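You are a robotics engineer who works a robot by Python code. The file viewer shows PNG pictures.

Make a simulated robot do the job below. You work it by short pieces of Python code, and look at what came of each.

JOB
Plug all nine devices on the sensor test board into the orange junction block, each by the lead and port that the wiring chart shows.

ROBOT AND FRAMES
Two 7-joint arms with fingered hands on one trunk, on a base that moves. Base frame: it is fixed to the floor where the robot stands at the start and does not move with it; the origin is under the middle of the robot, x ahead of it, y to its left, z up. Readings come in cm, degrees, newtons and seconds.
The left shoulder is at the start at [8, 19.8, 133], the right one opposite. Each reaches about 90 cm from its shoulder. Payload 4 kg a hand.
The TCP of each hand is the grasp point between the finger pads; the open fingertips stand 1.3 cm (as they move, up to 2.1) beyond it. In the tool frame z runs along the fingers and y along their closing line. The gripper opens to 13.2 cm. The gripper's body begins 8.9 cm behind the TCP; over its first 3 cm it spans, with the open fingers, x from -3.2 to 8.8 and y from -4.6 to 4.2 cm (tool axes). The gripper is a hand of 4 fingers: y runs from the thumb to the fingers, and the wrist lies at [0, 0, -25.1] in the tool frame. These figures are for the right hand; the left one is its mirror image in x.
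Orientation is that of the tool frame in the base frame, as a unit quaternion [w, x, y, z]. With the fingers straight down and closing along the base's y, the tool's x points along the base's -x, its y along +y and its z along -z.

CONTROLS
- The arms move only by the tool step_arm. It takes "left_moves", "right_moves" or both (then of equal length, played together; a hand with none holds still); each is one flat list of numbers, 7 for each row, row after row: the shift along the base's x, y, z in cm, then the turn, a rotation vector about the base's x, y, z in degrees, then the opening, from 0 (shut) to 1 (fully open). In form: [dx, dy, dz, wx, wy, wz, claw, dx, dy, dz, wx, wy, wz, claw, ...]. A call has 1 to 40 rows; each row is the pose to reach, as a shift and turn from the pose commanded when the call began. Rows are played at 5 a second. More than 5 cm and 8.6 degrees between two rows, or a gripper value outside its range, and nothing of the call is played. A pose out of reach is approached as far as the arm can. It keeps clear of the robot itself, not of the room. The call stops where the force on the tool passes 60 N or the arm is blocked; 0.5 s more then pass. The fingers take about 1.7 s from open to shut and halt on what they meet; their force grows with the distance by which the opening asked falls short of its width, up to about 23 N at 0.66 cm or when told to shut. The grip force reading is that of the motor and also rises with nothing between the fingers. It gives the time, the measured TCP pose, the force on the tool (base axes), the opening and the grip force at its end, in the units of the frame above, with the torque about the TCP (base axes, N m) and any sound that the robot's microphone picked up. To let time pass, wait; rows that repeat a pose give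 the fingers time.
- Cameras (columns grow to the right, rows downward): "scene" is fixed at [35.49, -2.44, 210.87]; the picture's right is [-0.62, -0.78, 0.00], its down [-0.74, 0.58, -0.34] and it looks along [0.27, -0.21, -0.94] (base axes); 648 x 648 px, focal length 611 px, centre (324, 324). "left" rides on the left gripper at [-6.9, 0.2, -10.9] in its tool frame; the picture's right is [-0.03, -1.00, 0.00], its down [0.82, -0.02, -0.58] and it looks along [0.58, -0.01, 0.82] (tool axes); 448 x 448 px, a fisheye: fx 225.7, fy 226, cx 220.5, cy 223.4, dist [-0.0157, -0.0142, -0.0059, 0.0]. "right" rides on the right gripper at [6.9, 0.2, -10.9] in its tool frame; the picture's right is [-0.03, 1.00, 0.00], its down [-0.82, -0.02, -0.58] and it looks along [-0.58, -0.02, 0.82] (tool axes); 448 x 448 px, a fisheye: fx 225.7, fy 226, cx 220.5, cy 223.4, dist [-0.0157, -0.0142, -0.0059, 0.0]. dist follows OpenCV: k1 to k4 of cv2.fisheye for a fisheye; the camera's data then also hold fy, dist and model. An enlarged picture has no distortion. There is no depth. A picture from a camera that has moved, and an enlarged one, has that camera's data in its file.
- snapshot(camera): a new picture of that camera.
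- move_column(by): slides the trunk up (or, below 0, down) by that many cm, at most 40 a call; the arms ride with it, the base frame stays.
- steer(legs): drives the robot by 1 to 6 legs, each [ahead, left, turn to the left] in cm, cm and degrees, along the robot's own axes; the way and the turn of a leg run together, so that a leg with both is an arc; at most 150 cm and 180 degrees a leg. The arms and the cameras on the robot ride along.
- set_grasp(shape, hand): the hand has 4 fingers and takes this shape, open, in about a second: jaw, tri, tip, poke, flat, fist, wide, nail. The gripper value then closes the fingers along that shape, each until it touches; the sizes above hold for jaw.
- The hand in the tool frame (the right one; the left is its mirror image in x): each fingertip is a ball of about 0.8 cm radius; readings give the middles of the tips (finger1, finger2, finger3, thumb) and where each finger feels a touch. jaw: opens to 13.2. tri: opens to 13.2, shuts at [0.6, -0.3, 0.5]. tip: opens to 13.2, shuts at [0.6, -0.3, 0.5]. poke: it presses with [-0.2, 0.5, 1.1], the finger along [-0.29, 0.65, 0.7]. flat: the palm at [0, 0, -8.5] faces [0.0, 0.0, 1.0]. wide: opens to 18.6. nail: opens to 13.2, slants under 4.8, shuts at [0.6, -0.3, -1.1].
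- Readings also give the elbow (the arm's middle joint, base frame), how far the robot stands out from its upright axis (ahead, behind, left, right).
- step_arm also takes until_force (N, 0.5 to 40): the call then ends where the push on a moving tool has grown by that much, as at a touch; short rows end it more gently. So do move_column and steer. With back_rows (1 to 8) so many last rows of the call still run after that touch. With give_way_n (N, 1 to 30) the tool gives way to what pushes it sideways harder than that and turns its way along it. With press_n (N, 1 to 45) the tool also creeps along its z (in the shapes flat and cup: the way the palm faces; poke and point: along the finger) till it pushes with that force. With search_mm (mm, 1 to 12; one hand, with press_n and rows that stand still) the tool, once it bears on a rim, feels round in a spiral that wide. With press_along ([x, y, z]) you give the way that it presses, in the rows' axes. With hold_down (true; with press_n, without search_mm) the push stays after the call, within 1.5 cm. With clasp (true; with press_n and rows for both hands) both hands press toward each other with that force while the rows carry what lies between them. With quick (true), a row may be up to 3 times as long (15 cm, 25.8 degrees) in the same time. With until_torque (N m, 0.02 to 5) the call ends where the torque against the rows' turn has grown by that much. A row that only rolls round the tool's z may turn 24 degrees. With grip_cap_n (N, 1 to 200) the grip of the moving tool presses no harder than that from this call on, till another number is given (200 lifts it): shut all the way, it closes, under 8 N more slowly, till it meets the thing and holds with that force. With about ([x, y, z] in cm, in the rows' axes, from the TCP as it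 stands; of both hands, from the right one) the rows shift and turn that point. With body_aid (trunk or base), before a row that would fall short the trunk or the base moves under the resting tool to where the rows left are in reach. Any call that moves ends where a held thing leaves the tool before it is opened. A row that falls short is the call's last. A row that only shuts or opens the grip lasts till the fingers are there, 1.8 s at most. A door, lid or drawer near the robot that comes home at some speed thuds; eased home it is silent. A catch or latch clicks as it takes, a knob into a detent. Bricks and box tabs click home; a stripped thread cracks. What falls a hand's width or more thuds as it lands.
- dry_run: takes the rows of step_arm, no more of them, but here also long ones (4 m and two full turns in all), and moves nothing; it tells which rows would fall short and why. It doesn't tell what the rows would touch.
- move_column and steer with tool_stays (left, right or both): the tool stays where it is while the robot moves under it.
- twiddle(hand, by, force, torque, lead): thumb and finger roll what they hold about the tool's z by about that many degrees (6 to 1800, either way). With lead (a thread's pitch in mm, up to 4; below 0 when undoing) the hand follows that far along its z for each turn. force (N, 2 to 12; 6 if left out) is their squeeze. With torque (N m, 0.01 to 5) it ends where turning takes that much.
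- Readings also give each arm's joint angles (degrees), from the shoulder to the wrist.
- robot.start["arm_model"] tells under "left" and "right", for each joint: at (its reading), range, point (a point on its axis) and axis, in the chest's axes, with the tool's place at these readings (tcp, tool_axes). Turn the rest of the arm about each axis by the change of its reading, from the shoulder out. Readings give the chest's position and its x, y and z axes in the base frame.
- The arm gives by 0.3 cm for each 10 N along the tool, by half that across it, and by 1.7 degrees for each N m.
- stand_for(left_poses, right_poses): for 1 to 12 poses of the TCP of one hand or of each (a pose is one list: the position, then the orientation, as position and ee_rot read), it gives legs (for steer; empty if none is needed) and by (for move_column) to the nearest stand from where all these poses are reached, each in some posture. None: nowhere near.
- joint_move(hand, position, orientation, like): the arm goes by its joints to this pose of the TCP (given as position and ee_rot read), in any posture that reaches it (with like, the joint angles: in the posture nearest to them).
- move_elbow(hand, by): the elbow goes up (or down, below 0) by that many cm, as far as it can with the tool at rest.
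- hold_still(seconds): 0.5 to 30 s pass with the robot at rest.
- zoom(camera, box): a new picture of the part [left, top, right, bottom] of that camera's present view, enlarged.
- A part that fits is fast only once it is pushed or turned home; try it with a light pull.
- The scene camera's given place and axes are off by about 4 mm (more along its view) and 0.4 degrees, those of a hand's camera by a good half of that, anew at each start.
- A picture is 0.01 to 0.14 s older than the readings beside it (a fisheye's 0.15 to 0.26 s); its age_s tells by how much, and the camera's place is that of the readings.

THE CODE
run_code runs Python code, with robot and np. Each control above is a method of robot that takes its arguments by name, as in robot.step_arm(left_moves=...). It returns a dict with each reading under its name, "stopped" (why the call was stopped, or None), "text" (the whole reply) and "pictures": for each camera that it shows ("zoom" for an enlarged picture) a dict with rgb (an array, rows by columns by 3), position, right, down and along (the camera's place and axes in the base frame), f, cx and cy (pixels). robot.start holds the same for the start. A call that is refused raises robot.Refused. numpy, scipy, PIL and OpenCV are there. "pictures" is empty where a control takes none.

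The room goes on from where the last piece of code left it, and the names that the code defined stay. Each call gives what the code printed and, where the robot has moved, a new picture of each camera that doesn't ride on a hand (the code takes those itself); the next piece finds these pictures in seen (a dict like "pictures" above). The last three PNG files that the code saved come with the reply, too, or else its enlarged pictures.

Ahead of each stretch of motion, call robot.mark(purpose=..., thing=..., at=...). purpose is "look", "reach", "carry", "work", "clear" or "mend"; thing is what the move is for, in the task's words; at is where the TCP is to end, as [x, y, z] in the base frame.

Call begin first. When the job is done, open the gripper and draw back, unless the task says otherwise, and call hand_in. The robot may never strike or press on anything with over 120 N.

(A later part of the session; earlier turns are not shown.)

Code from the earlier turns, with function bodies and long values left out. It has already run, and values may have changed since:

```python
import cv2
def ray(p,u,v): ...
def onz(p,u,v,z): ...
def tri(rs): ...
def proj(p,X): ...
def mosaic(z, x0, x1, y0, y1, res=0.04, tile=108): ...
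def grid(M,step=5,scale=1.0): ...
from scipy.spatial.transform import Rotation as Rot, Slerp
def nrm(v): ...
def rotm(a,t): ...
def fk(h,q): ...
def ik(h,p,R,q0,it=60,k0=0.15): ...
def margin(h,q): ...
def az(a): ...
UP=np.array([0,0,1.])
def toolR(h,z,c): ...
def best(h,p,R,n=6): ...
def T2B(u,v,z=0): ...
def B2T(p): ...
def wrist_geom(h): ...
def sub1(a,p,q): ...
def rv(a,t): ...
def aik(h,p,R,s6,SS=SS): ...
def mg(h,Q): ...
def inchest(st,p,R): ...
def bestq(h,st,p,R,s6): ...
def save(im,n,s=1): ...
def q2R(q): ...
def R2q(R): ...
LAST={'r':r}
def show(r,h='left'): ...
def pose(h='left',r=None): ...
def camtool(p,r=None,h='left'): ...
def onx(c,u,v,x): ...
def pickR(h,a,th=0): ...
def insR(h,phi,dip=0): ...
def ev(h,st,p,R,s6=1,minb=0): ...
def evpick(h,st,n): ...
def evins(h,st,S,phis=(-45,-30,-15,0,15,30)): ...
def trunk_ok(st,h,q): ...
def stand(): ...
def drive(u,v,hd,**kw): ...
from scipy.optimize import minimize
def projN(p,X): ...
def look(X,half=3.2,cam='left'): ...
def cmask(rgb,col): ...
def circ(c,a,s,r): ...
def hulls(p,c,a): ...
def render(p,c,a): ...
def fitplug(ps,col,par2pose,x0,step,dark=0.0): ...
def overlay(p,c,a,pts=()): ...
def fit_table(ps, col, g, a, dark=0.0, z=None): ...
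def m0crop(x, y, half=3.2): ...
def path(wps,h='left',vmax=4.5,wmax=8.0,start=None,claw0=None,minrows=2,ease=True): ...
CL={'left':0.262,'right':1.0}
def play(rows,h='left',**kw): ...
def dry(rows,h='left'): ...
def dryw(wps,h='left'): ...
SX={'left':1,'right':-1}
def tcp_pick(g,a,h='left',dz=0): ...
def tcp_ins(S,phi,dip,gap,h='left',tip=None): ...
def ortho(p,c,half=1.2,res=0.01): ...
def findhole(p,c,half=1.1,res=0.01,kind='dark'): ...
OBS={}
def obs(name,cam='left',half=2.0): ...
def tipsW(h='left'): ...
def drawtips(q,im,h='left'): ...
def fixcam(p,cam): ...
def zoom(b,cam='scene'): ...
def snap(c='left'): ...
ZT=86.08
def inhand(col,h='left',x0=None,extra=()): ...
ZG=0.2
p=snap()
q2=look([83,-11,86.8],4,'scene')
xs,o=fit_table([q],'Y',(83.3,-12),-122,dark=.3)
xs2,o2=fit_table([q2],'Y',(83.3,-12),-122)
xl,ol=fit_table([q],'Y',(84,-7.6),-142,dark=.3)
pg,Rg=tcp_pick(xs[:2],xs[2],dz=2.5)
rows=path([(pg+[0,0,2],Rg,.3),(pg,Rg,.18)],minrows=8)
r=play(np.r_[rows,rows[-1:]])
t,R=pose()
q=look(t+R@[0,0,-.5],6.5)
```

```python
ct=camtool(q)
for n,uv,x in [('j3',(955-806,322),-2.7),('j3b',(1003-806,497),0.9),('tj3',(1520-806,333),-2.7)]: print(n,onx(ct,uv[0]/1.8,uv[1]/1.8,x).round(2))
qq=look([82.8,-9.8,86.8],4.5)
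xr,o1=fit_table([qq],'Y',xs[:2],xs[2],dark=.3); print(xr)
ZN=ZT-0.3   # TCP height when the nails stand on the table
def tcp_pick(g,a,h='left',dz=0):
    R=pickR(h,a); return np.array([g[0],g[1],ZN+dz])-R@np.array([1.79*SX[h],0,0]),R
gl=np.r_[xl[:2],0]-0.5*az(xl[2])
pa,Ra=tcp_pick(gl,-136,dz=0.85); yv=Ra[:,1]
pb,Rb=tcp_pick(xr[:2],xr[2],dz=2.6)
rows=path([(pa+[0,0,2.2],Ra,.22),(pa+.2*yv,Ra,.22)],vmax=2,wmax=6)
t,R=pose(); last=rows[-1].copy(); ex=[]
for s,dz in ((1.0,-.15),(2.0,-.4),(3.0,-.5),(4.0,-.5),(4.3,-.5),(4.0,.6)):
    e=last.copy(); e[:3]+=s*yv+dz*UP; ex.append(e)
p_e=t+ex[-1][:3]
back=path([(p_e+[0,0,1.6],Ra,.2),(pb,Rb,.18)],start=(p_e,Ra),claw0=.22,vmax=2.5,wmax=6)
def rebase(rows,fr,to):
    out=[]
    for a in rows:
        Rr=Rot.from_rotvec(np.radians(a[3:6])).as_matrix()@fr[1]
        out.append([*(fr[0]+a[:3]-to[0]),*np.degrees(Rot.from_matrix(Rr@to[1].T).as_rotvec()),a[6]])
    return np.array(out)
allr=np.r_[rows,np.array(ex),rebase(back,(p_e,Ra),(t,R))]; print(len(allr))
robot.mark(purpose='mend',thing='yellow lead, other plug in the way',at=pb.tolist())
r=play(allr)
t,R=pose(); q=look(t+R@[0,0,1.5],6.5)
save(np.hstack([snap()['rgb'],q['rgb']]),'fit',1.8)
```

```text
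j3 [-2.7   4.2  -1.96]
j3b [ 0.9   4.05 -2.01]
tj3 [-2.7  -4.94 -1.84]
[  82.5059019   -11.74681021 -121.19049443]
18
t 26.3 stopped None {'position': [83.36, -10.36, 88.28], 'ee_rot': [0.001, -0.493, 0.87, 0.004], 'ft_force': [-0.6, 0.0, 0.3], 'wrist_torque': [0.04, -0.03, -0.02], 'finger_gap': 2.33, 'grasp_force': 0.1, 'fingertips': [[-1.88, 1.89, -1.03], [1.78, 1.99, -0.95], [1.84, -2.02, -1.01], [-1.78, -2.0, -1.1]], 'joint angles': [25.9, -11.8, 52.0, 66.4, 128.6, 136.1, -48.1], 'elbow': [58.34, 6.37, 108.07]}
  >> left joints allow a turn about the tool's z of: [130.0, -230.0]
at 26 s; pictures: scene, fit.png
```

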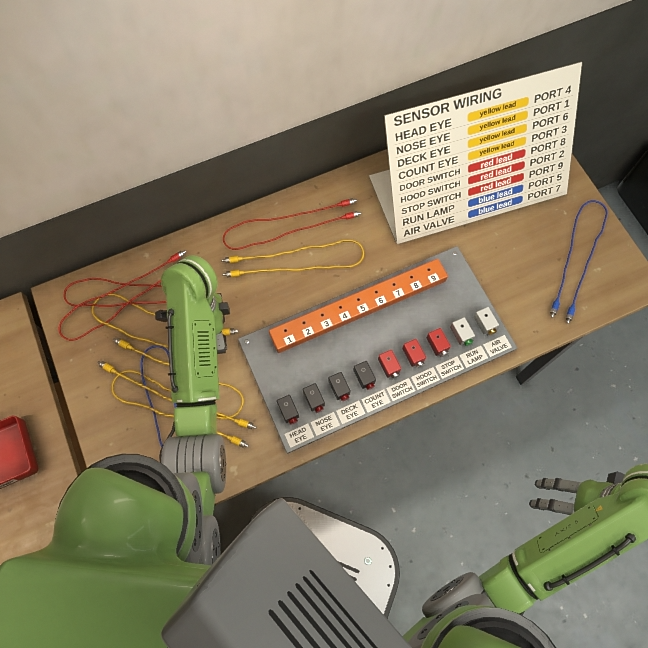

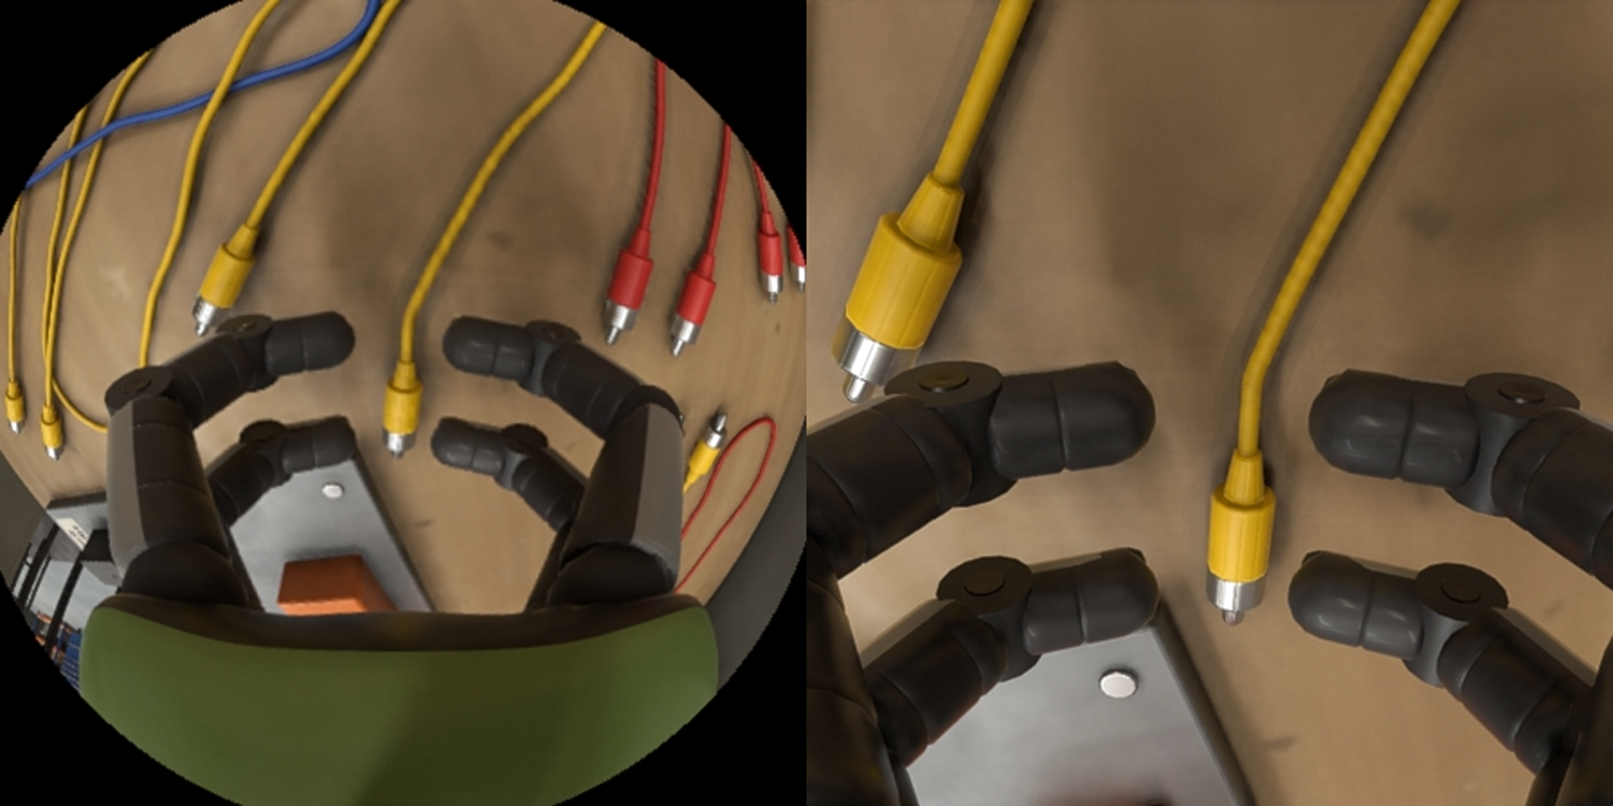

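```python
ZN=85.95
qq=look([82.5,-11.8,86.8],3.2); xr,o1=fit_table([qq],'Y',xr[:2],xr[2],dark=.3); print(xr)
pg,Rg=tcp_pick(np.r_[xr[:2],0]-.05*az(xr[2]),xr[2],dz=0.4)
r=play(path([(pg+[0,0,1],Rg,.18),(pg,Rg,.18)],vmax=1.2))
r=play([[0,0,0,0,0,0,.18]]*2,press_n=3)
r=play([[0,0,0,0,0,0,0]]*2,press_n=3,grip_cap_n=5)
t,R=pose(); qa=look(t+R@[1,0,-.5],3.4)
r=play([[0,0,.8*i,0,0,0,0] for i in (1,2,3)])
t,R=pose(); qb=look(t+R@[1,0,-.5],3.4)
save(np.hstack([qa['rgb'],qb['rgb']]),'fit',1.8)
```

```text
[  82.80993922  -12.18691521 -122.83351289]
t 28.6 stopped None {'position': [83.89, -10.59, 86.5], 'ee_rot': [0.0, -0.478, 0.878, -0.003], 'ft_force': [-0.6, 0.0, -0.3], 'wrist_torque': [-0.01, 0.02, 0.0], 'finger_gap': 2.34, 'grasp_force': 0.0, 'fingertips': [[-1.88, 1.89, -1.03], [1.78, 1.99, -0.95], [1.84, -2.02, -1.01], [-1.81, -1.99, -1.04]], 'joint angles': [26.1, -10.1, 47.9, 66.4, 132.6, 130.7, -46.5], 'elbow': [58.27, 6.86, 107.9]}
  >> left joints allow a turn about the tool's z of: [130.0, -230.0]
t 29.5 stopped None {'position': [83.82, -10.52, 86.15], 'ee_rot': [0.001, -0.478, 0.879, -0.002], 'ft_force': [0.3, 0.0, 1.0], 'mean force': [-0.24, -0.03, 0.22], 'wrist_torque': [-0.01, 0.0, 0.02], 'finger_gap': 2.34, 'grasp_force': 0.1, 'fingertips': [[-1.88, 1.89, -1.03], [1.78, 1.99, -0.95], [1.84, -2.02, -1.01], [-1.81, -1.99, -1.04]], 'joint angles': [26.1, -10.1, 47.4, 66.5, 133.0, 130.1, -46.1], 'elbow': [58.38, 6.67, 107.73]}
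  >> left joints allow a turn about the tool's z of: [130.0, -230.0]
t 31.7 stopped None {'position': [83.89, -10.52, 86.23], 'ee_rot': [0.002, -0.478, 0.879, -0.003], 'ft_force': [0.2, -0.1, 3.1], 'mean force': [0.13, -0.2, 3.04], 'wrist_torque': [0.0, 0.03, -0.03], 'finger_gap': 0.08, 'grasp_force': 5.2, 'fingertips': [[-1.79, 0.52, -1.01], [1.79, 1.21, -1.14], [1.82, -1.1, -1.13], [-1.81, -0.76, -0.97]], 'touch': [None, [2.04, 0.71, -0.71], [1.75, -0.59, -0.74], None], 'joint angles': [26.1, -10.0, 47.1, 66.6, 133.3, 129.6, -45.9], 'elbow': [58.77, 6.73, 107.44]}
  >> left joints allow a turn about the tool's z of: [130.0, -220.0]
t 33.2 stopped None {'position': [83.96, -10.59, 88.25], 'ee_rot': [0.001, -0.478, 0.879, -0.002], 'ft_force': [0.3, -0.3, 0.8], 'wrist_torque': [0.0, 0.0, 0.01], 'finger_gap': 0.05, 'grasp_force': 4.9, 'fingertips': [[-1.79, 0.52, -1.01], [1.79, 1.21, -1.14], [1.82, -1.1, -1.13], [-1.81, -0.76, -0.97]], 'touch': [None, [1.95, 0.67, -0.67], [1.77, -0.6, -0.71], None], 'joint angles': [26.1, -11.1, 51.2, 66.5, 129.9, 134.7, -49.2], 'elbow': [58.58, 6.49, 108.51]}
  >> left joints allow a turn about the tool's z of: [130.0, -230.0]
at 33 s; pictures: scene, fit.png
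```

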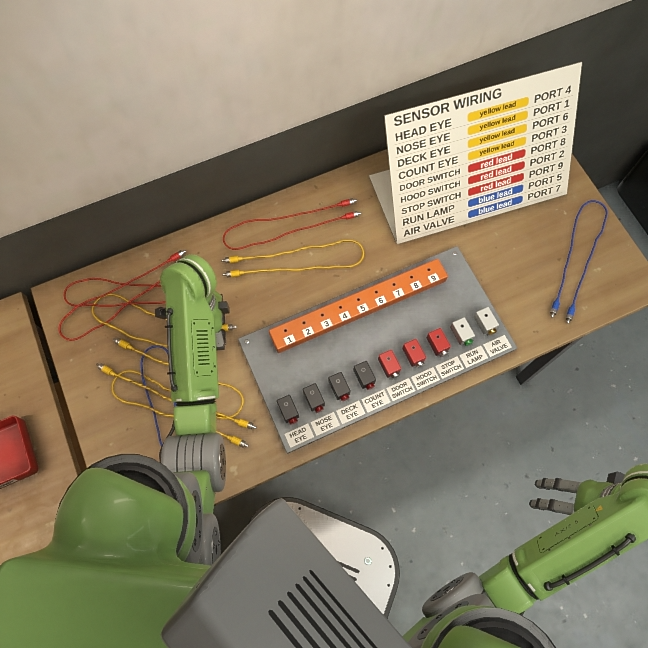

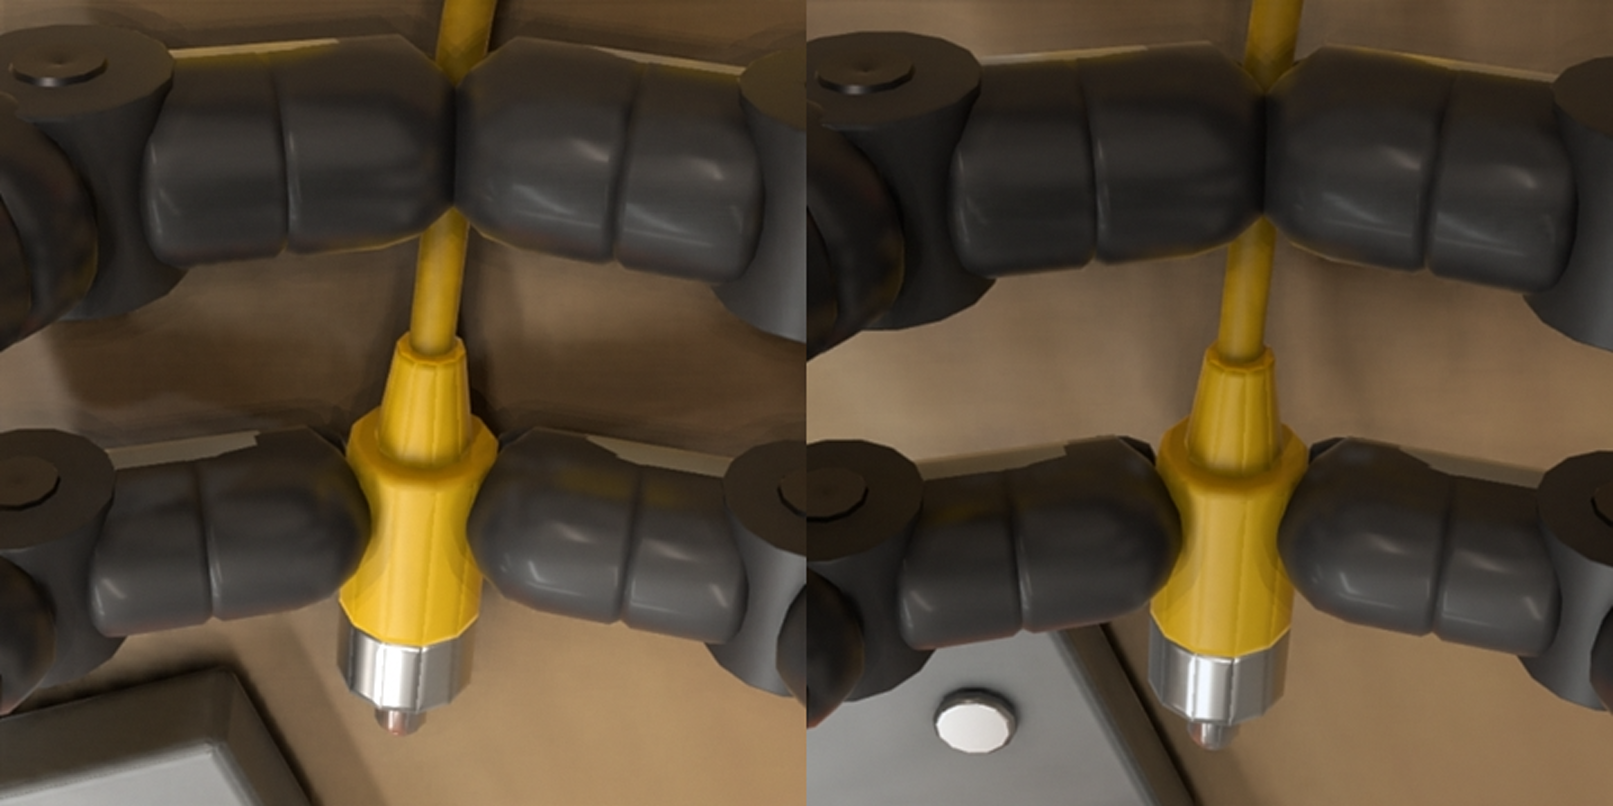

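```python
def fingermask(q,h='left',rad=.88):
    t,R=pose(h); m=np.zeros(q['rgb'].shape[:2],np.uint8)
    for f in np.array(LAST['r'][h+'_fingertips']):
        s=1 if f is None else 0
    ft=np.array(LAST['r'][h+'_fingertips'])
    for f,s in zip(ft,(1,1,-1,-1)):
        pts=[]
        for c in (f,f+[0,2.3*s,-.9]):
            c=t+R@c; d=c-q['position'];L=np.linalg.norm(d); pts.append(projN(q,circ(c,d/L,0,rad)))
        cv2.fillConvexPoly(m,cv2.convexHull(np.round(np.vstack(pts)).astype(np.int32)),1)
    return m>0
def fitplug(ps,col,par2pose,x0,step,dark=0.0,masks=None):
    data=[]
    for i,p in enumerate(ps):
        m,V=cmask(p['rgb'],col); w=np.ones_like(m) if not dark else np.where((V<dark)&(m<.5),0,1).astype(np.float32)
        if masks is not None and masks[i] is not None: w=np.where(masks[i]&(m<.5),0,w).astype(np.float32)
        data.append((p,m,w))
    x=np.array(x0,float);step=np.array(step,float)
    for sg in (8,3,1.2):
        dd=[(p,cv2.GaussianBlur(m*w,(0,0),sg),w) for p,m,w in data]
        def f(x):
            c,a=par2pose(x); return sum(((cv2.GaussianBlur(render(p,c,a)*w,(0,0),sg)-m)**2).sum() for p,m,w in dd)
        o=minimize(f,x,method='Nelder-Mead',options=dict(initial_simplex=np.r_[[x],x+np.diag(step*max(sg,3)/8)],xatol=3e-3,fatol=1,maxfev=220)); x=o.x
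    LAST['cost']=o.fun
    return x
def inhand(col,h='left',x0=None,zg=None,q=None):
    t,R=pose(h); ft=np.array(LAST['r'][h+'_fingertips']); m=(ft[1]+ft[2])/2; sx=SX[h]; zg=ZG if zg is None else zg
    q=q or look(t+R@(m+[0.3*sx,0,.6]),3.0,h)
    def pt(x):
        a=nrm([sx,np.tan(np.radians(x[3])),np.tan(np.radians(x[2]))]); g=np.array([m[0],x[1],m[2]+zg]); return g+a*x[0],a
    def pp(x): c,a=pt(x); return t+R@c,R@a
    x=fitplug([q],col,pp,x0 if x0 is not None else [2.0,m[1],0,0],[.4,.2,6,4],masks=[fingermask(q,h)])
    return x,pt(x),q,overlay(q,*pp(x))
ims=[]
for zg in (.6,.9,1.2):
    x,(c,a),q,im=inhand('Y',zg=zg); print(zg,x.round(2),(c+a).round(2),LAST['cost']); ims.append(im)
t,R=pose(); q2=look(t+R@[2,0,-.5],4,'scene')
save(np.hstack(ims),'fit',1.3); save(q2['rgb'],'sc')
```

```text
0.6 [ 2.34 -0.14 -7.83  2.32] [ 5.11 -0.01 -0.99] 1405.29052734375
0.9 [  2.55  -0.15 -13.78   2.88] [ 5.25  0.02 -1.08] 1345.738037109375
1.2 [  2.75  -0.16 -20.65   3.27] [ 5.31  0.04 -1.25] 1368.608154296875
at 33 s; pictures: fit.png, sc.png
```

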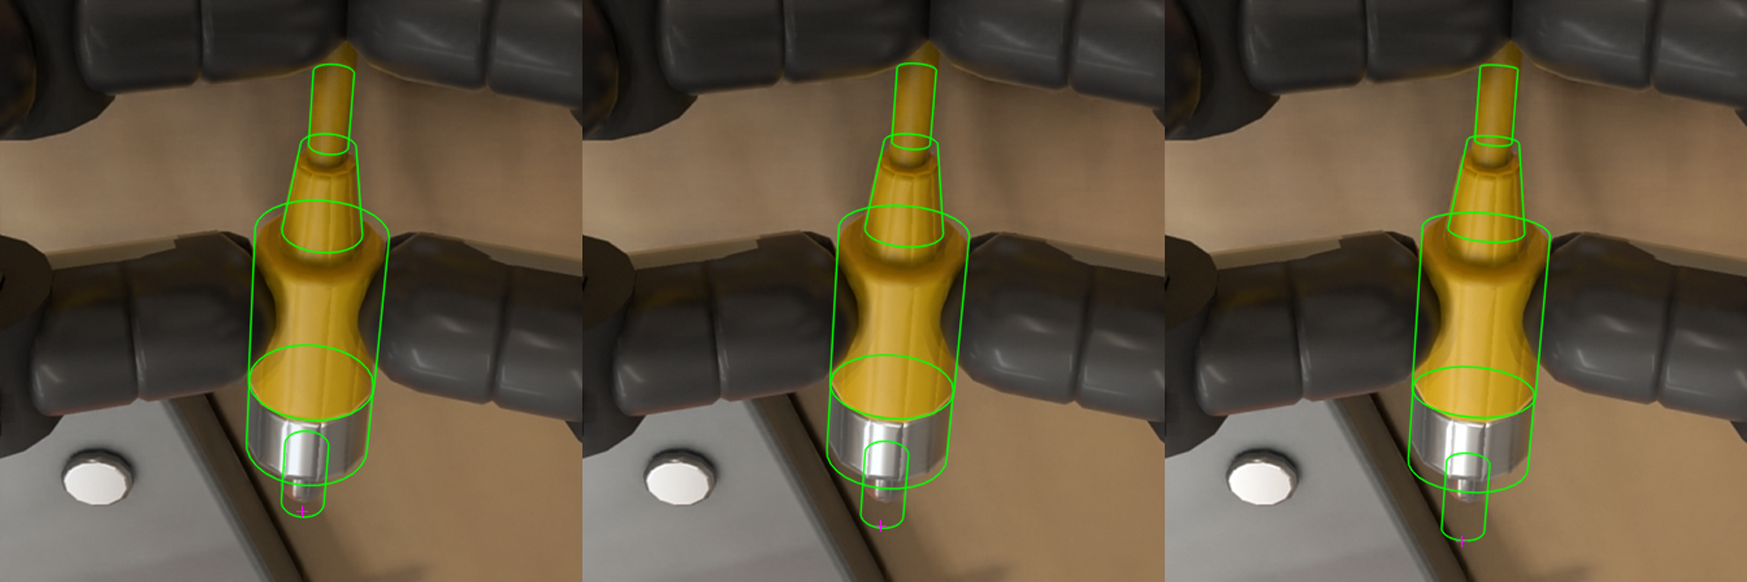

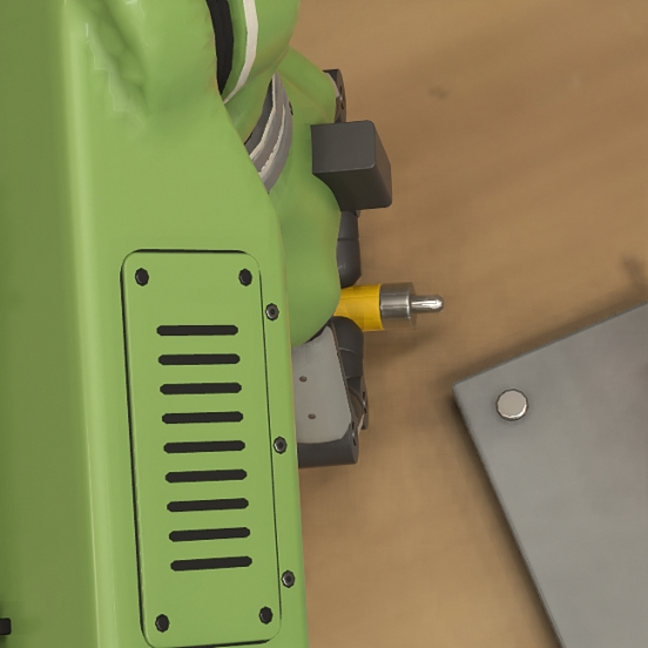

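```python
from scipy.optimize import least_squares
from scipy.ndimage import map_coordinates
PS=np.array([-3.81,-3.8,-2.801,-2.8,-2.73,-.93,0,.001,.7,.82,.9,.95]);PR=np.array([0,.275,.40,.62,.69,.69,.68,.25,.25,.22,.15,0])
def edgepts(p,c,a):
    """edge samples in plug coordinates (s, r, angle from the side facing the camera) + a neighbour along the edge"""
    E=[]
    for sg in(1,-1):
        for s0,s1,r0,r1,n in[(-3.7,-2.9,.29,.39,4),(-2.65,-1.0,.69,.69,10),(-.85,-.08,.68,.68,5),(.1,.7,.25,.25,4)]:
            for k in np.linspace(0,1,n): E.append((s0+(s1-s0)*k,r0+(r1-r0)*k,sg*np.pi/2,1,0,0))
    for an in np.linspace(-1.2,1.2,13): E+= [(-.93,.69,an,0,1,0),(0,.68,an,0,1,0)]
    for an in np.linspace(np.pi-1.25,np.pi+1.25,15): E.append((-2.77,.66,an,0,1,0))
    for an in np.linspace(-1.1,1.1,7): E.append((.7,.25,an,0,0,1))
    return np.array(E)
def edge3d(p,c,a,E):
    v=nrm(p['position']-(c-a)); e1=nrm(v-(v@a)*a); e2=np.cross(a,e1); f1=nrm(a-(a@v)*v)
    s,r,an=E[:,0],E[:,1],E[:,2]; sph=E[:,5:6]
    rad=np.where(sph>0,np.outer(np.cos(an),f1),np.outer(np.cos(an),e1))+np.outer(np.sin(an),e2)
    tg=np.where(sph>0,np.outer(-np.sin(an),f1),np.outer(-np.sin(an),e1))+np.outer(np.cos(an),e2)
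    X=c+np.outer(s,a)+r[:,None]*rad; T=np.where(E[:,3:4]>0,a,tg); return X,T
def visible(p,c,a,X):
    d=p['position']-X; d/=np.linalg.norm(d,axis=1)[:,None]; ok=np.ones(len(X),bool)
    for l in np.arange(.06,4,.06):
        Y=X+d*l-c; s=Y@a; rr=np.linalg.norm(Y-np.outer(s,a),axis=1); ok&=~(rr<np.interp(s,PS,PR,left=0,right=0)-.03)
    return ok
def refine(ps,pp,x0,masks=None,prior=None,rng_cm=(.22,.12,.07,.05)):
    x=np.array(x0,float); labs=[cv2.GaussianBlur(cv2.cvtColor(p['rgb'],cv2.COLOR_RGB2LAB).astype(np.float32),(0,0),1.2) for p in ps]
    for rc in rng_cm:
        D=[]
        for i,p in enumerate(ps):
            c,a=pp(x); E=edgepts(p,c,a); X,T=edge3d(p,c,a,E); u=projN(p,X); tn=projN(p,X+.02*T)-u; tn/=np.linalg.norm(tn,axis=1)[:,None]; n=np.c_[-tn[:,1],tn[:,0]]
            ok=visible(p,c,a,X); N=p['rgb'].shape[0]; ok&=(u>8).all(1)&(u<N-8).all(1)
            if masks is not None and masks[i] is not None:
                ui=np.clip(np.round(u).astype(int),0,N-1); ok&=~masks[i][ui[:,1],ui[:,0]]
            sc=p['f']/((c-p['position'])@p['along']); ks=np.arange(-rc*sc-1,rc*sc+1.01,.5); U=u[:,None]+ks[None,:,None]*n[:,None]
            pr=np.stack([map_coordinates(labs[i][...,ch],[U[...,1],U[...,0]],order=1,mode='nearest') for ch in range(3)],-1)*[1,2,2]
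            g=np.linalg.norm(pr[:,2:]-pr[:,:-2],axis=-1)*np.exp(-(ks[1:-1]/(1.3*rc*sc))**2); j=g.argmax(1); gm=g.max(1)
            ok&=gm>2.0; D.append((p,E[ok],(u+ks[1:-1][j][:,None]*n)[ok],n[ok],np.sqrt(np.minimum(gm[ok],10)/10)/sc))
        def res(x):
            c,a=pp(x); o=[((projN(p,edge3d(p,c,a,E)[0])-m)*n).sum(1)*w for p,E,m,n,w in D]
            if prior is not None: o.append(prior(x))
            return np.concatenate(o)
        o=least_squares(res,x,loss='cauchy',f_scale=max(rc/4,.02)); x=o.x
    LAST['rms']=float(np.median(np.abs(o.fun))); LAST['D']=D
    return x
def overlay2(p,c,a,k=0):
    im=p['rgb'].copy(); E=edgepts(p,c,a); X,T=edge3d(p,c,a,E); ok=visible(p,c,a,X)
    for u in projN(p,X[ok]): cv2.circle(im,(int(u[0]*16),int(u[1]*16)),20,(0,255,0),-1,cv2.LINE_AA,4)
    return im
t,R=pose(); ft=np.array(LAST['r']['left_fingertips']); m=(ft[1]+ft[2])/2
def pt(x):
    a=nrm([1,np.tan(np.radians(x[3])),np.tan(np.radians(x[2]))]); g=np.array([m[0],x[1],m[2]+x[4]]); return g+a*x[0],a
def pp(x): c,a=pt(x); return t+R@c,R@a
ims=[]
for zg in (.6,.9,None):
    x=refine([q],pp,[2.2,-.14,0,2.3,zg or .7],[fingermask(q)],prior=(lambda x:np.array([(x[4]-zg)*3]*9)) if zg else None); c,a=pt(x); print(zg,x.round(2),(c+.95*a).round(2),LAST['rms']); ims.append(overlay2(q,*pp(x)))
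save(np.hstack(ims),'fit',1.3)
```

```text
0.6 [ 2.45 -0.12 -2.05  1.86  0.6 ] [ 5.2  -0.01 -0.66] 0.00601675132356639
0.9 [  1.71  -0.2  -11.56   5.3    0.9 ] [ 4.4   0.04 -0.77] 0.0061929104392056174
None [ 2.18 -0.12  3.79  1.96  0.24] [ 4.92 -0.01 -0.69] 0.008811087801500285
at 33 s; pictures: fit.png
```

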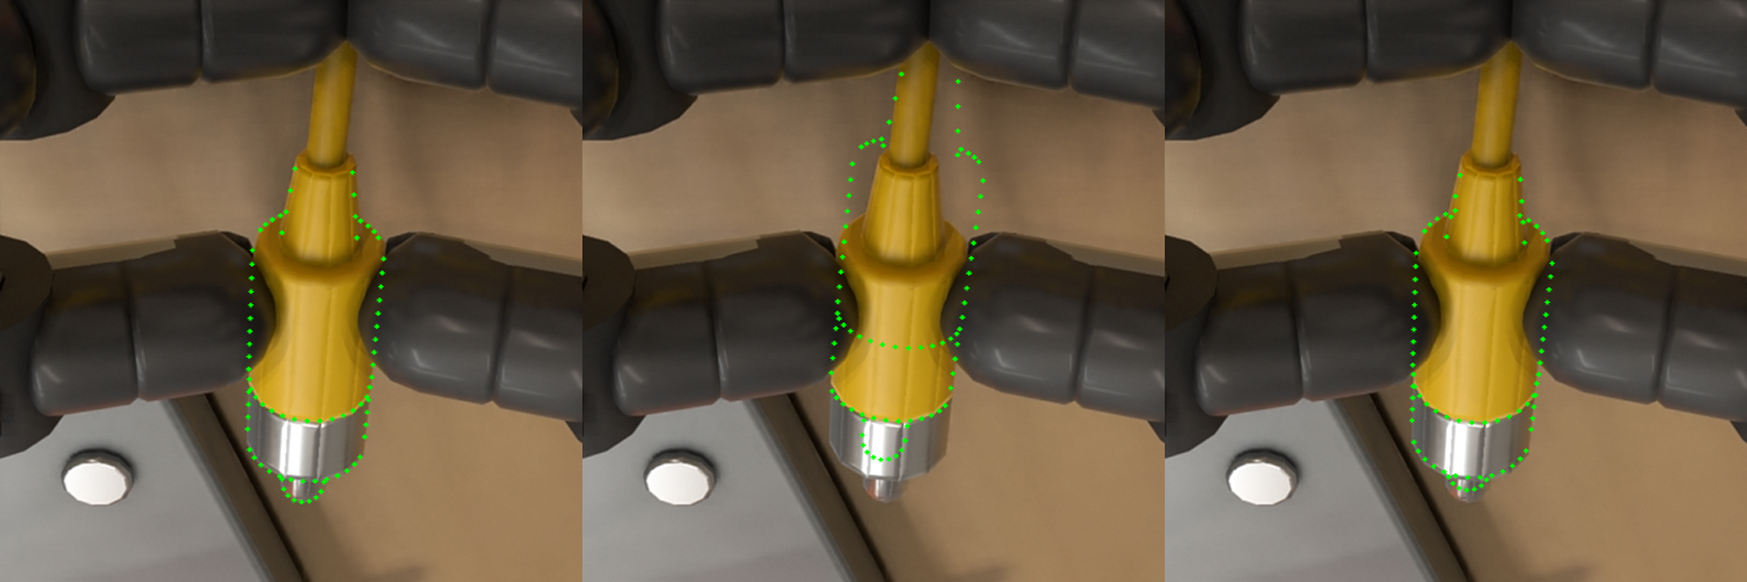

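```python
ZG=.6
def inhand(col,h='left',q=None,zg=None):
    t,R=pose(h); ft=np.array(LAST['r'][h+'_fingertips']); m=(ft[1]+ft[2])/2; sx=SX[h]; zg=ZG if zg is None else zg
    q=q or look(t+R@(m+[0.4*sx,0,.6]),3.0,h); mk=[fingermask(q,h)]
    def pt(x):
        a=nrm([sx,np.tan(np.radians(x[3])),np.tan(np.radians(x[2]))]); g=np.array([m[0],x[1],m[2]+zg]); return g+a*x[0],a
    def pp(x): c,a=pt(x); return t+R@c,R@a
    y=fitplug([q],col,lambda y:pp([y[0],y[1],0,y[2]]),[2.2,m[1],0],[.4,.2,4],masks=mk)
    x=refine([q],pp,[y[0]+.04,y[1],0,y[2]],mk)
    c,a=pt(x); return dict(x=x,c=c,a=a,tip=c+.95*a,q=q,im=overlay2(q,*pp(x)),rms=LAST['rms'])
IH=inhand('Y',q=q); print(IH['x'],IH['tip'],IH['rms'])
PORT=[OBS[f'P{i}'][0][2].copy() for i in range(1,10)]; DEV=[OBS[f'D{i}'][0][2].copy() for i in range(1,10)]
SOFF=np.array([0.1,0.15,0.3])
p2,R2_=tcp_ins(PORT[0]+SOFF,0,1,1.6,tip=IH['tip'])
t,R=pose(); sl=Slerp([0,1],Rot.from_matrix([R,R2_]))
rows=path([(t+[-1,-1.5,5],sl(.08).as_matrix(),0),(p2+[2,3.5,2.5],sl(.6).as_matrix(),0),(p2,R2_,0)]); dry(rows)
robot.mark(purpose='carry',thing='yellow lead, plug for port 1',at=(p2-[0,0,2.5]).tolist())
r=play(rows)
IH=inhand('Y'); print(IH['x'],IH['tip'],IH['rms'])
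t,R=pose(); q2=look(t+R@[0,0,-10],20,'scene')
save(np.hstack([snap()['rgb'],IH['im']]),'fit',1.8); save(q2['rgb'],'sc',1.3)
```

```text
[ 2.45532634 -0.11670059 -1.88312178  1.70320366] [ 5.20698522 -0.01554164 -0.64685222] 0.009467157643372078
dry 16 every row is in reach
left fingertips at the last pose, as now bent (base frame): [[73.7, -21.9, 99.6], [73.7, -21.2, 96.0], [73.1, -23.5, 96.0], [73.4, -23.2, 99.6]]
t 37.4 stopped None {'position': [74.61, -22.51, 97.72], 'ee_rot': [0.693, 0.09, 0.711, -0.085], 'ft_force': [-0.1, 0.1, -0.6], 'wrist_torque': [0.03, 0.01, 0.03], 'finger_gap': 0.0, 'grasp_force': 4.9, 'fingertips': [[-1.79, 0.52, -1.01], [1.79, 1.21, -1.14], [1.82, -1.1, -1.13], [-1.81, -0.76, -0.97]], 'touch': [None, [2.04, 0.78, -0.66], [1.81, -0.64, -0.82], None], 'joint angles': [-29.7, -29.7, 41.9, 72.2, 63.5, 90.1, -21.3], 'elbow': [49.9, 13.76, 104.96]}
  >> left joints allow a turn about the tool's z of: [160.0, -200.0]
[ 2.39567607 -0.18656351 -0.70400931  1.70387279] [ 5.14894457 -0.08709133 -0.57609005] 0.003592603921630184
at 37 s; pictures: scene, fit.png, sc.png
```

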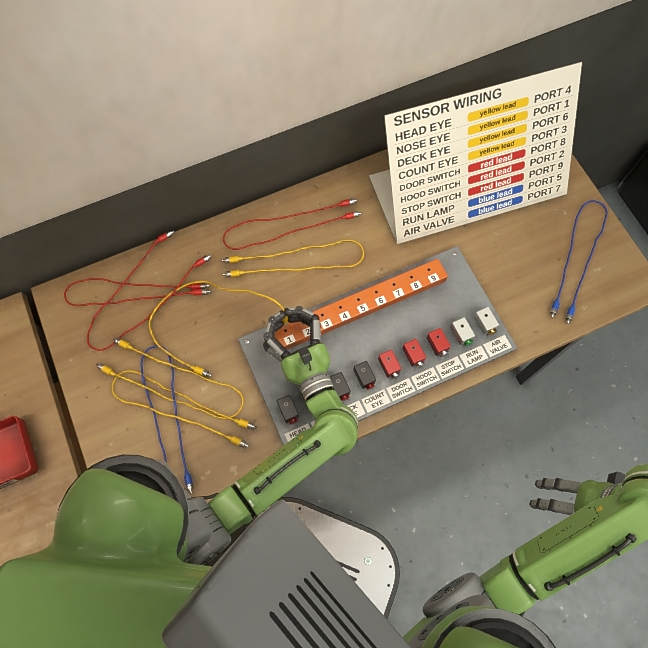

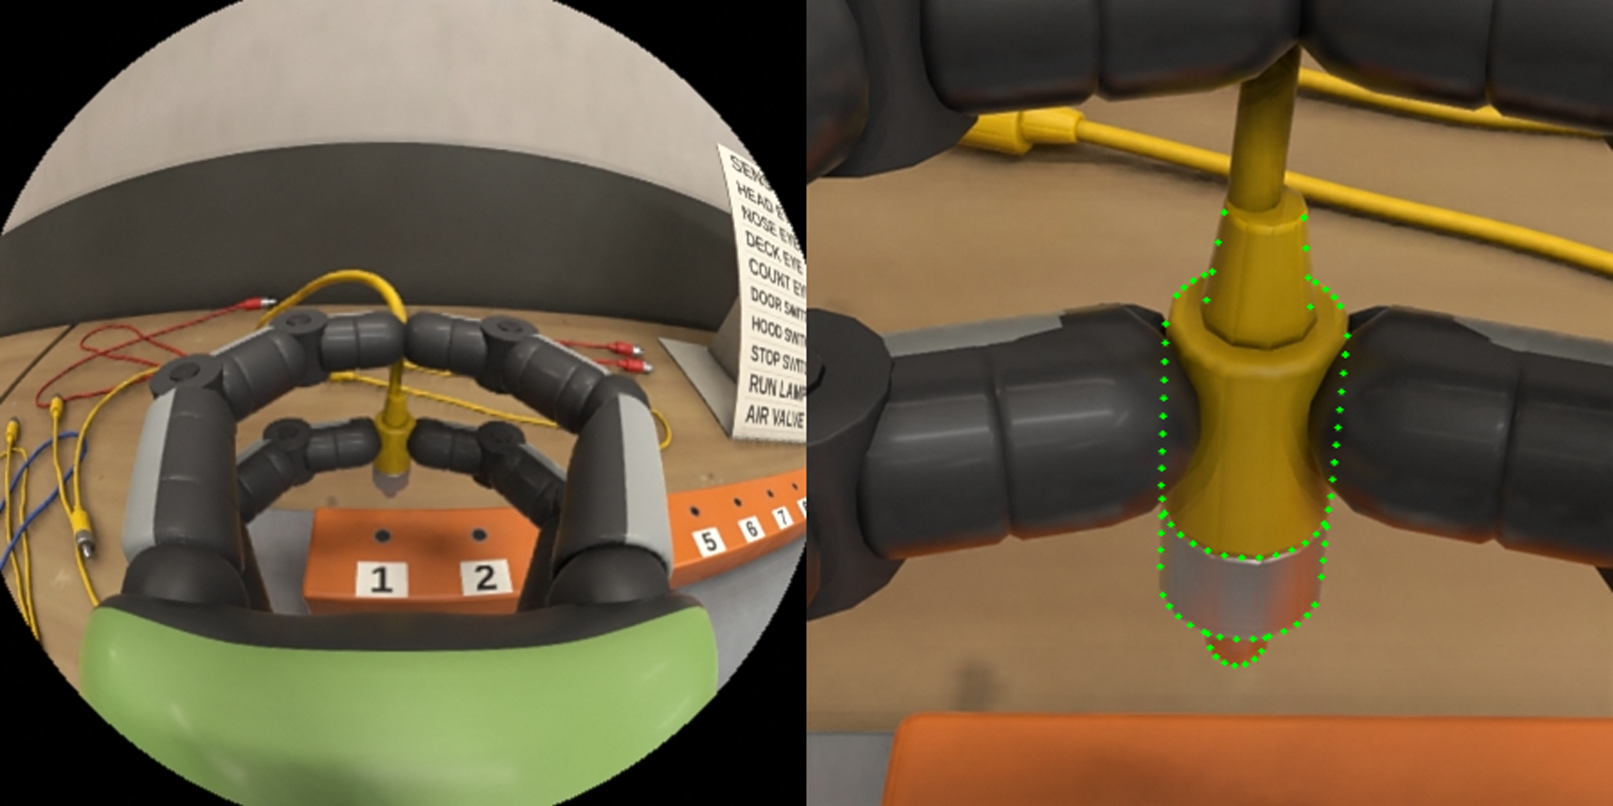

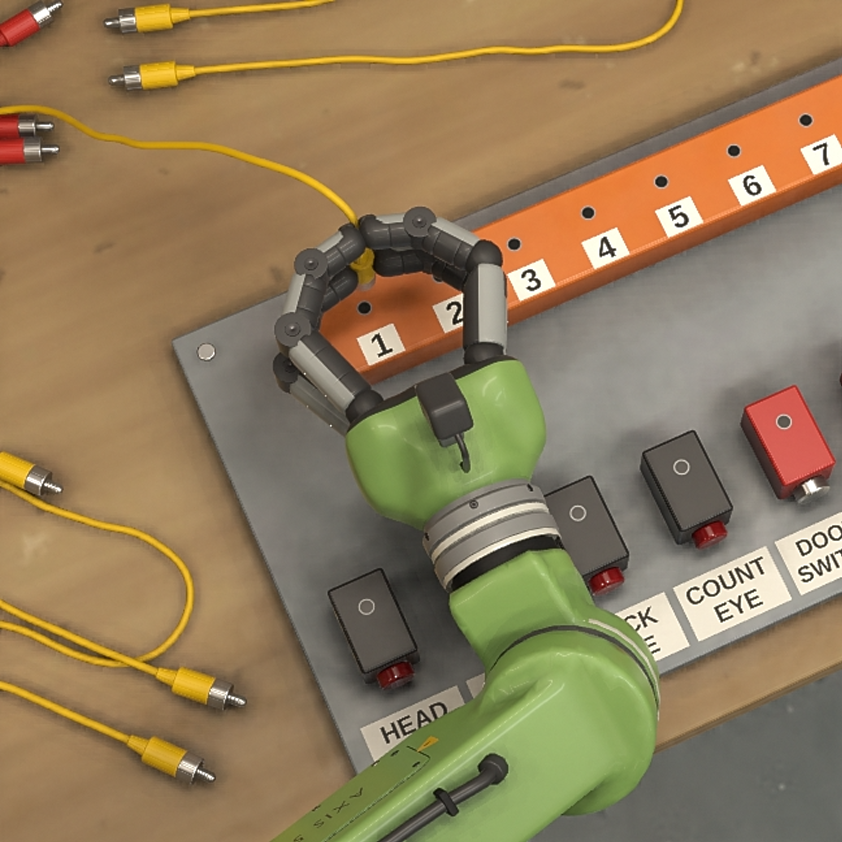

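```python
VIEWS=[]
Rv=q2R([-0.002,0.5,0.866,0.0]); ax0=[Rv@ct[k] for k in('right','down','along')]
for n,v in OBS.items():
    for cam,pos,X,sc in v:
        if cam=='left': VIEWS.append((n,0,np.array(pos),np.array(ax0),nrm(X-pos)))
def addobs(names,k,cam='left'):
    ims=[]
    for n in names:
        S=(PORT if n[0]=='P' else DEV)[int(n[1])-1]+SOFF; q=look(S,1.6,cam)
        X,sc,im=findhole(q,S,kind='ring' if n in('D1','D2','D3','D4') else 'dark'); ims.append(im); print(n,(X-S+SOFF).round(2),round(sc,2))
        if sc>.6: VIEWS.append((n,k,q['raw'],np.array([q['right'],q['down'],q['along']]),nrm(X-q['position'])))
    return np.hstack(ims)
save(addobs(['P1','P2','P5','P6','P7','P8'],1),'holes')
cen=np.mean(PORT,0)
def model(x,n):
    S=(PORT if n[0]=='P' else DEV)[int(n[1])-1]; return cen+x[:3]+(1+x[4])*rotm(UP,x[3])@(S-cen)
def bres(x):
    o=[]
    for n,k,pos,A,d in VIEWS:
        c=pos+x[5:8]@A; dd=d+np.cross(x[8:11]@A,d); o.append(np.cross(model(x,n)-c,dd)/.04)
    o.append(x[:3]/[.8,.8,.8]); o.append([x[3]/.007,(x[4]+.006)/.002]); o.append((x[5:8]-[.05,.2,0])/[.05,.08,.2]); o.append(x[8:11]/.003)
    return np.concatenate(o)
def bundle():
    o=least_squares(bres,np.zeros(11)); sd=np.sqrt(np.diag(np.linalg.inv(o.jac.T@o.jac))); print(o.x.round(4),'\n',sd.round(4),'rms',np.sqrt(np.mean(o.fun[:-11]**2))*.04); return o.x
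bx=bundle(); print(model(bx,'P1'))
t,R=pose(); print('tip',t+R@IH['tip'])
```

```text
P1 [-0.51  0.62  0.3 ] 0.85
P2 [-0.43  0.79  0.3 ] 0.82
P5 [-0.44  0.19  0.3 ] 0.31
P6 [ 0.08 -0.31  0.3 ] 0.46
P7 [ 0.26 -0.01  0.3 ] 0.43
P8 [0.02 0.18 0.3 ] 0.46
[-0.2008  0.6691 -0.3344  0.0015 -0.0065  0.0638  0.3291  0.2104 -0.0057
 -0.0029 -0.0026] 
 [0.0861 0.0784 0.0689 0.003  0.0019 0.0494 0.0611 0.0719 0.002  0.0023
 0.0025] rms 0.017398882065375314
[ 73.52879013 -22.01611282  90.23558835]
tip [ 73.90485569 -22.4007787   92.58756032]
at 37 s; pictures: holes.png
```

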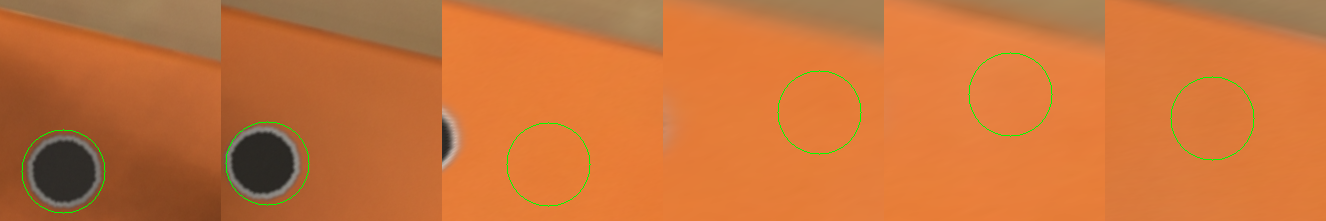

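```python
VIEWS[:]=[v for v in VIEWS if v[1]!=1]
def SK(n): return model(bx,n)
def addobs(names,k,cam='left'):
    ims=[]
    for n in names:
        S=SK(n); q=look(S,1.6,cam)
        X,sc,im=findhole(q,S,kind='ring' if n in('D1','D2','D3','D4') else 'dark'); ims.append(im); print(n,(X-S).round(2),round(sc,2))
        if sc>.6: VIEWS.append((n,k,q['raw'],np.array([q['right'],q['down'],q['along']]),nrm(X-q['position'])))
    return np.hstack(ims)
save(addobs(['P1','P2','P5','P6','P7','P8'],1),'holes')
bx=bundle(); print(SK('P1'))
```

```text
P1 [ 0.18 -0.03  0.  ] 0.8
P2 [0.2 0.  0. ] 0.8
P5 [0.27 0.   0.  ] 0.84
P6 [ 0.29 -0.01  0.  ] 0.87
P7 [ 0.32 -0.03  0.  ] 0.88
P8 [ 0.33 -0.06  0.  ] 0.88
[-1.540e-02  5.564e-01 -3.095e-01  1.400e-02 -6.500e-03  5.520e-02
  2.304e-01  5.340e-02 -1.010e-02  3.000e-04 -1.070e-02] 
 [0.063  0.0654 0.0418 0.0015 0.0019 0.0494 0.0557 0.0643 0.0019 0.0017
 0.0012] rms 0.03141783785771734
[ 73.51115586 -22.08009146  90.2604654 ]
at 37 s; pictures: holes.png
```

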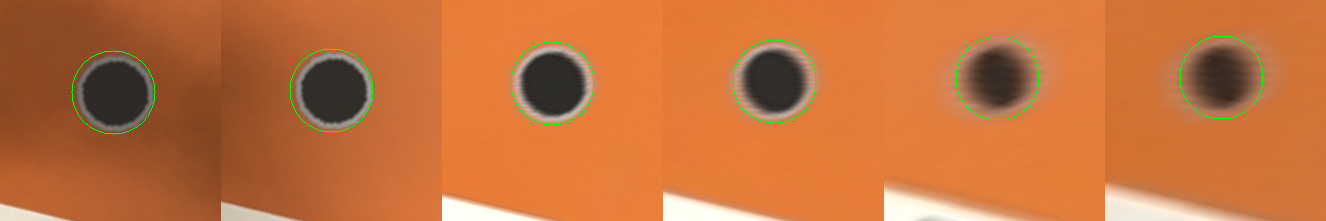

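```python
ZS=90.25
def seehole(n,guess=None,cam='left',half=1.1):
    S=(SK(n) if guess is None else np.array(guess)).copy(); S[2]=ZS; q=look(S,1.8,cam)
    X,sc,im=findhole(q,S,half=half,kind='ring' if n in('D1','D2','D3','D4') else 'dark'); return X,sc,im
H,sc,im=seehole('P1'); t,R=pose(); tip=t+R@IH['tip']; d=H-tip; print(H,sc,d)
robot.mark(purpose='work',thing='yellow plug into port 1',at=(t+d-[0,0,.95]).tolist())
r=play([[d[0]*.7,d[1]*.7,(d[2]+.6)*.4,0,0,0,0],[d[0],d[1],(d[2]+.6)*.8,0,0,0,0],[d[0],d[1],d[2]+.6,0,0,0,0]])
IH=inhand('Y'); H2,sc,im=seehole('P1',H); t,R=pose(); tip=t+R@IH['tip']; print(IH['x'],H2,sc,H2-tip)
q2=look(tip,4,'scene')
save(np.hstack([IH['im'],cv2.resize(q2['rgb'],(448,448))]),'fit',1.8)
```

```text
[ 73.71115586 -22.05009146  90.25      ] 0.7975310683250427 [-0.19369984  0.35068723 -2.33756032]
t 38.3 stopped None {'position': [74.35, -22.21, 95.99], 'ee_rot': [0.693, 0.088, 0.711, -0.083], 'ft_force': [-1.0, -0.2, 0.7], 'wrist_torque': [0.03, 0.0, -0.03], 'finger_gap': 0.0, 'grasp_force': 5.0, 'fingertips': [[-1.79, 0.52, -1.01], [1.79, 1.21, -1.14], [1.82, -1.1, -1.13], [-1.81, -0.76, -0.97]], 'touch': [None, [1.97, 0.71, -0.73], [1.82, -0.68, -0.9], None], 'joint angles': [-30.0, -28.8, 39.9, 70.3, 62.5, 90.6, -18.6], 'elbow': [49.8, 13.6, 104.92]}
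  >> left joints allow a turn about the tool's z of: [160.0, -190.0]
[ 2.37883719 -0.0781477  -0.43201907  1.71230989] [ 73.45115586 -22.07009146  90.25      ] 0.7956188917160034 [-0.23516224 -0.06695464 -0.62424574]
at 38 s; pictures: scene, fit.png
```

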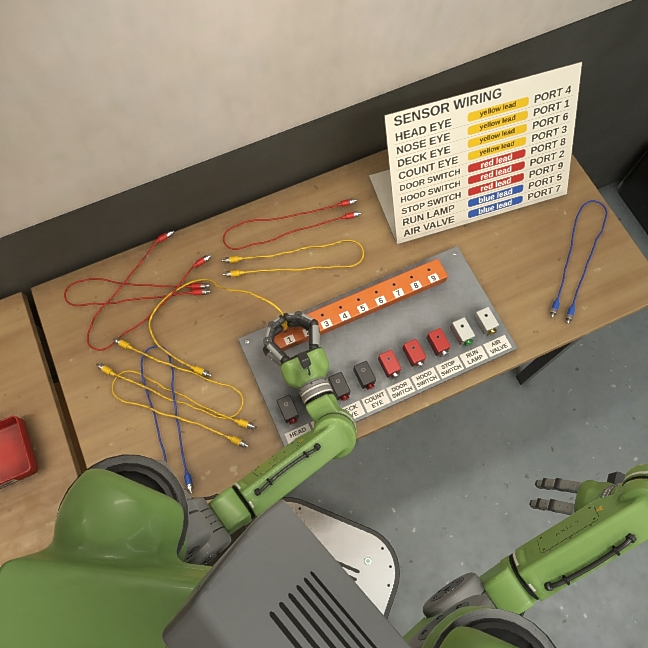

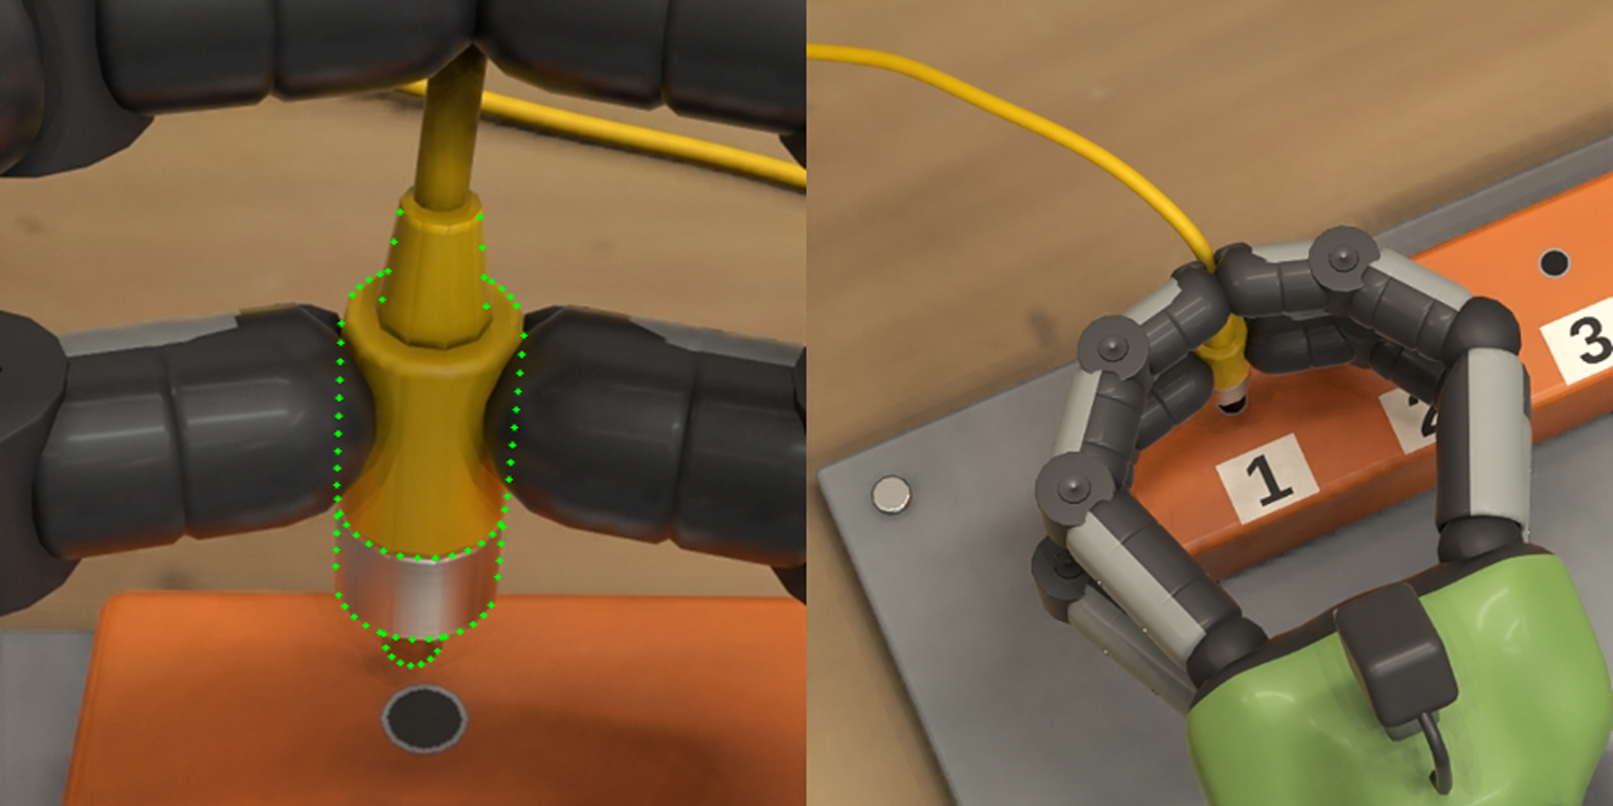

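```python
a0=snap(); print(a0['raw'],a0['age_s'])
H2,sc,im=seehole('P1',H); print(H2)
r=robot.hold_still(seconds=0.5); show(r)
a1=snap(); print(a1['raw'],a1['age_s']); print(camtool(a1)['position'],ct['position'])
IH=inhand('Y'); H2,sc,im=seehole('P1',H); t,R=pose(); tip=t+R@IH['tip']; print(IH['x'],H2,sc,H2-tip)
save(addobs(['P1','P2','P5','P6','P7','P8'],2),'holes')
```

```text
[ 63.98 -19.54 103.17] 0.165
[ 73.45115586 -22.07009146  90.25      ]
t 38.8 stopped None {'position': [74.35, -22.2, 96.0], 'ee_rot': [0.693, 0.089, 0.71, -0.084], 'ft_force': [0.4, -0.2, 1.1], 'mean force': [0.14, -0.32, -0.43], 'wrist_torque': [0.06, -0.03, 0.07], 'finger_gap': 0.0, 'grasp_force': 5.3, 'fingertips': [[-1.79, 0.52, -1.01], [1.79, 1.21, -1.14], [1.82, -1.1, -1.13], [-1.81, -0.76, -0.97]], 'touch': [None, [1.94, 0.72, -0.72], [1.8, -0.67, -0.78], None], 'joint angles': [-30.0, -28.9, 40.0, 70.4, 62.6, 90.6, -18.6], 'elbow': [49.8, 13.6, 104.92]}
[ 63.99 -19.52 103.19] 0.175
[ -6.76117003   0.05777252 -10.99128767] [ -6.87785555   0.08444131 -11.08469682]
[ 2.37601483 -0.06683993 -0.48547266  1.56823247] [ 73.54115586 -22.11009146  90.25      ] 0.7784388065338135 [-0.15058836 -0.12138961 -0.6359893 ]
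P1 [ 0.03 -0.03  0.  ] 0.78
P2 [0.02 0.03 0.  ] 0.81
P5 [-0.06  0.13  0.  ] 0.85
P6 [-0.07  0.15  0.  ] 0.87
P7 [-0.1   0.17  0.  ] 0.87
P8 [-0.14  0.18  0.  ] 0.87
at 39 s; pictures: scene, holes.png
```

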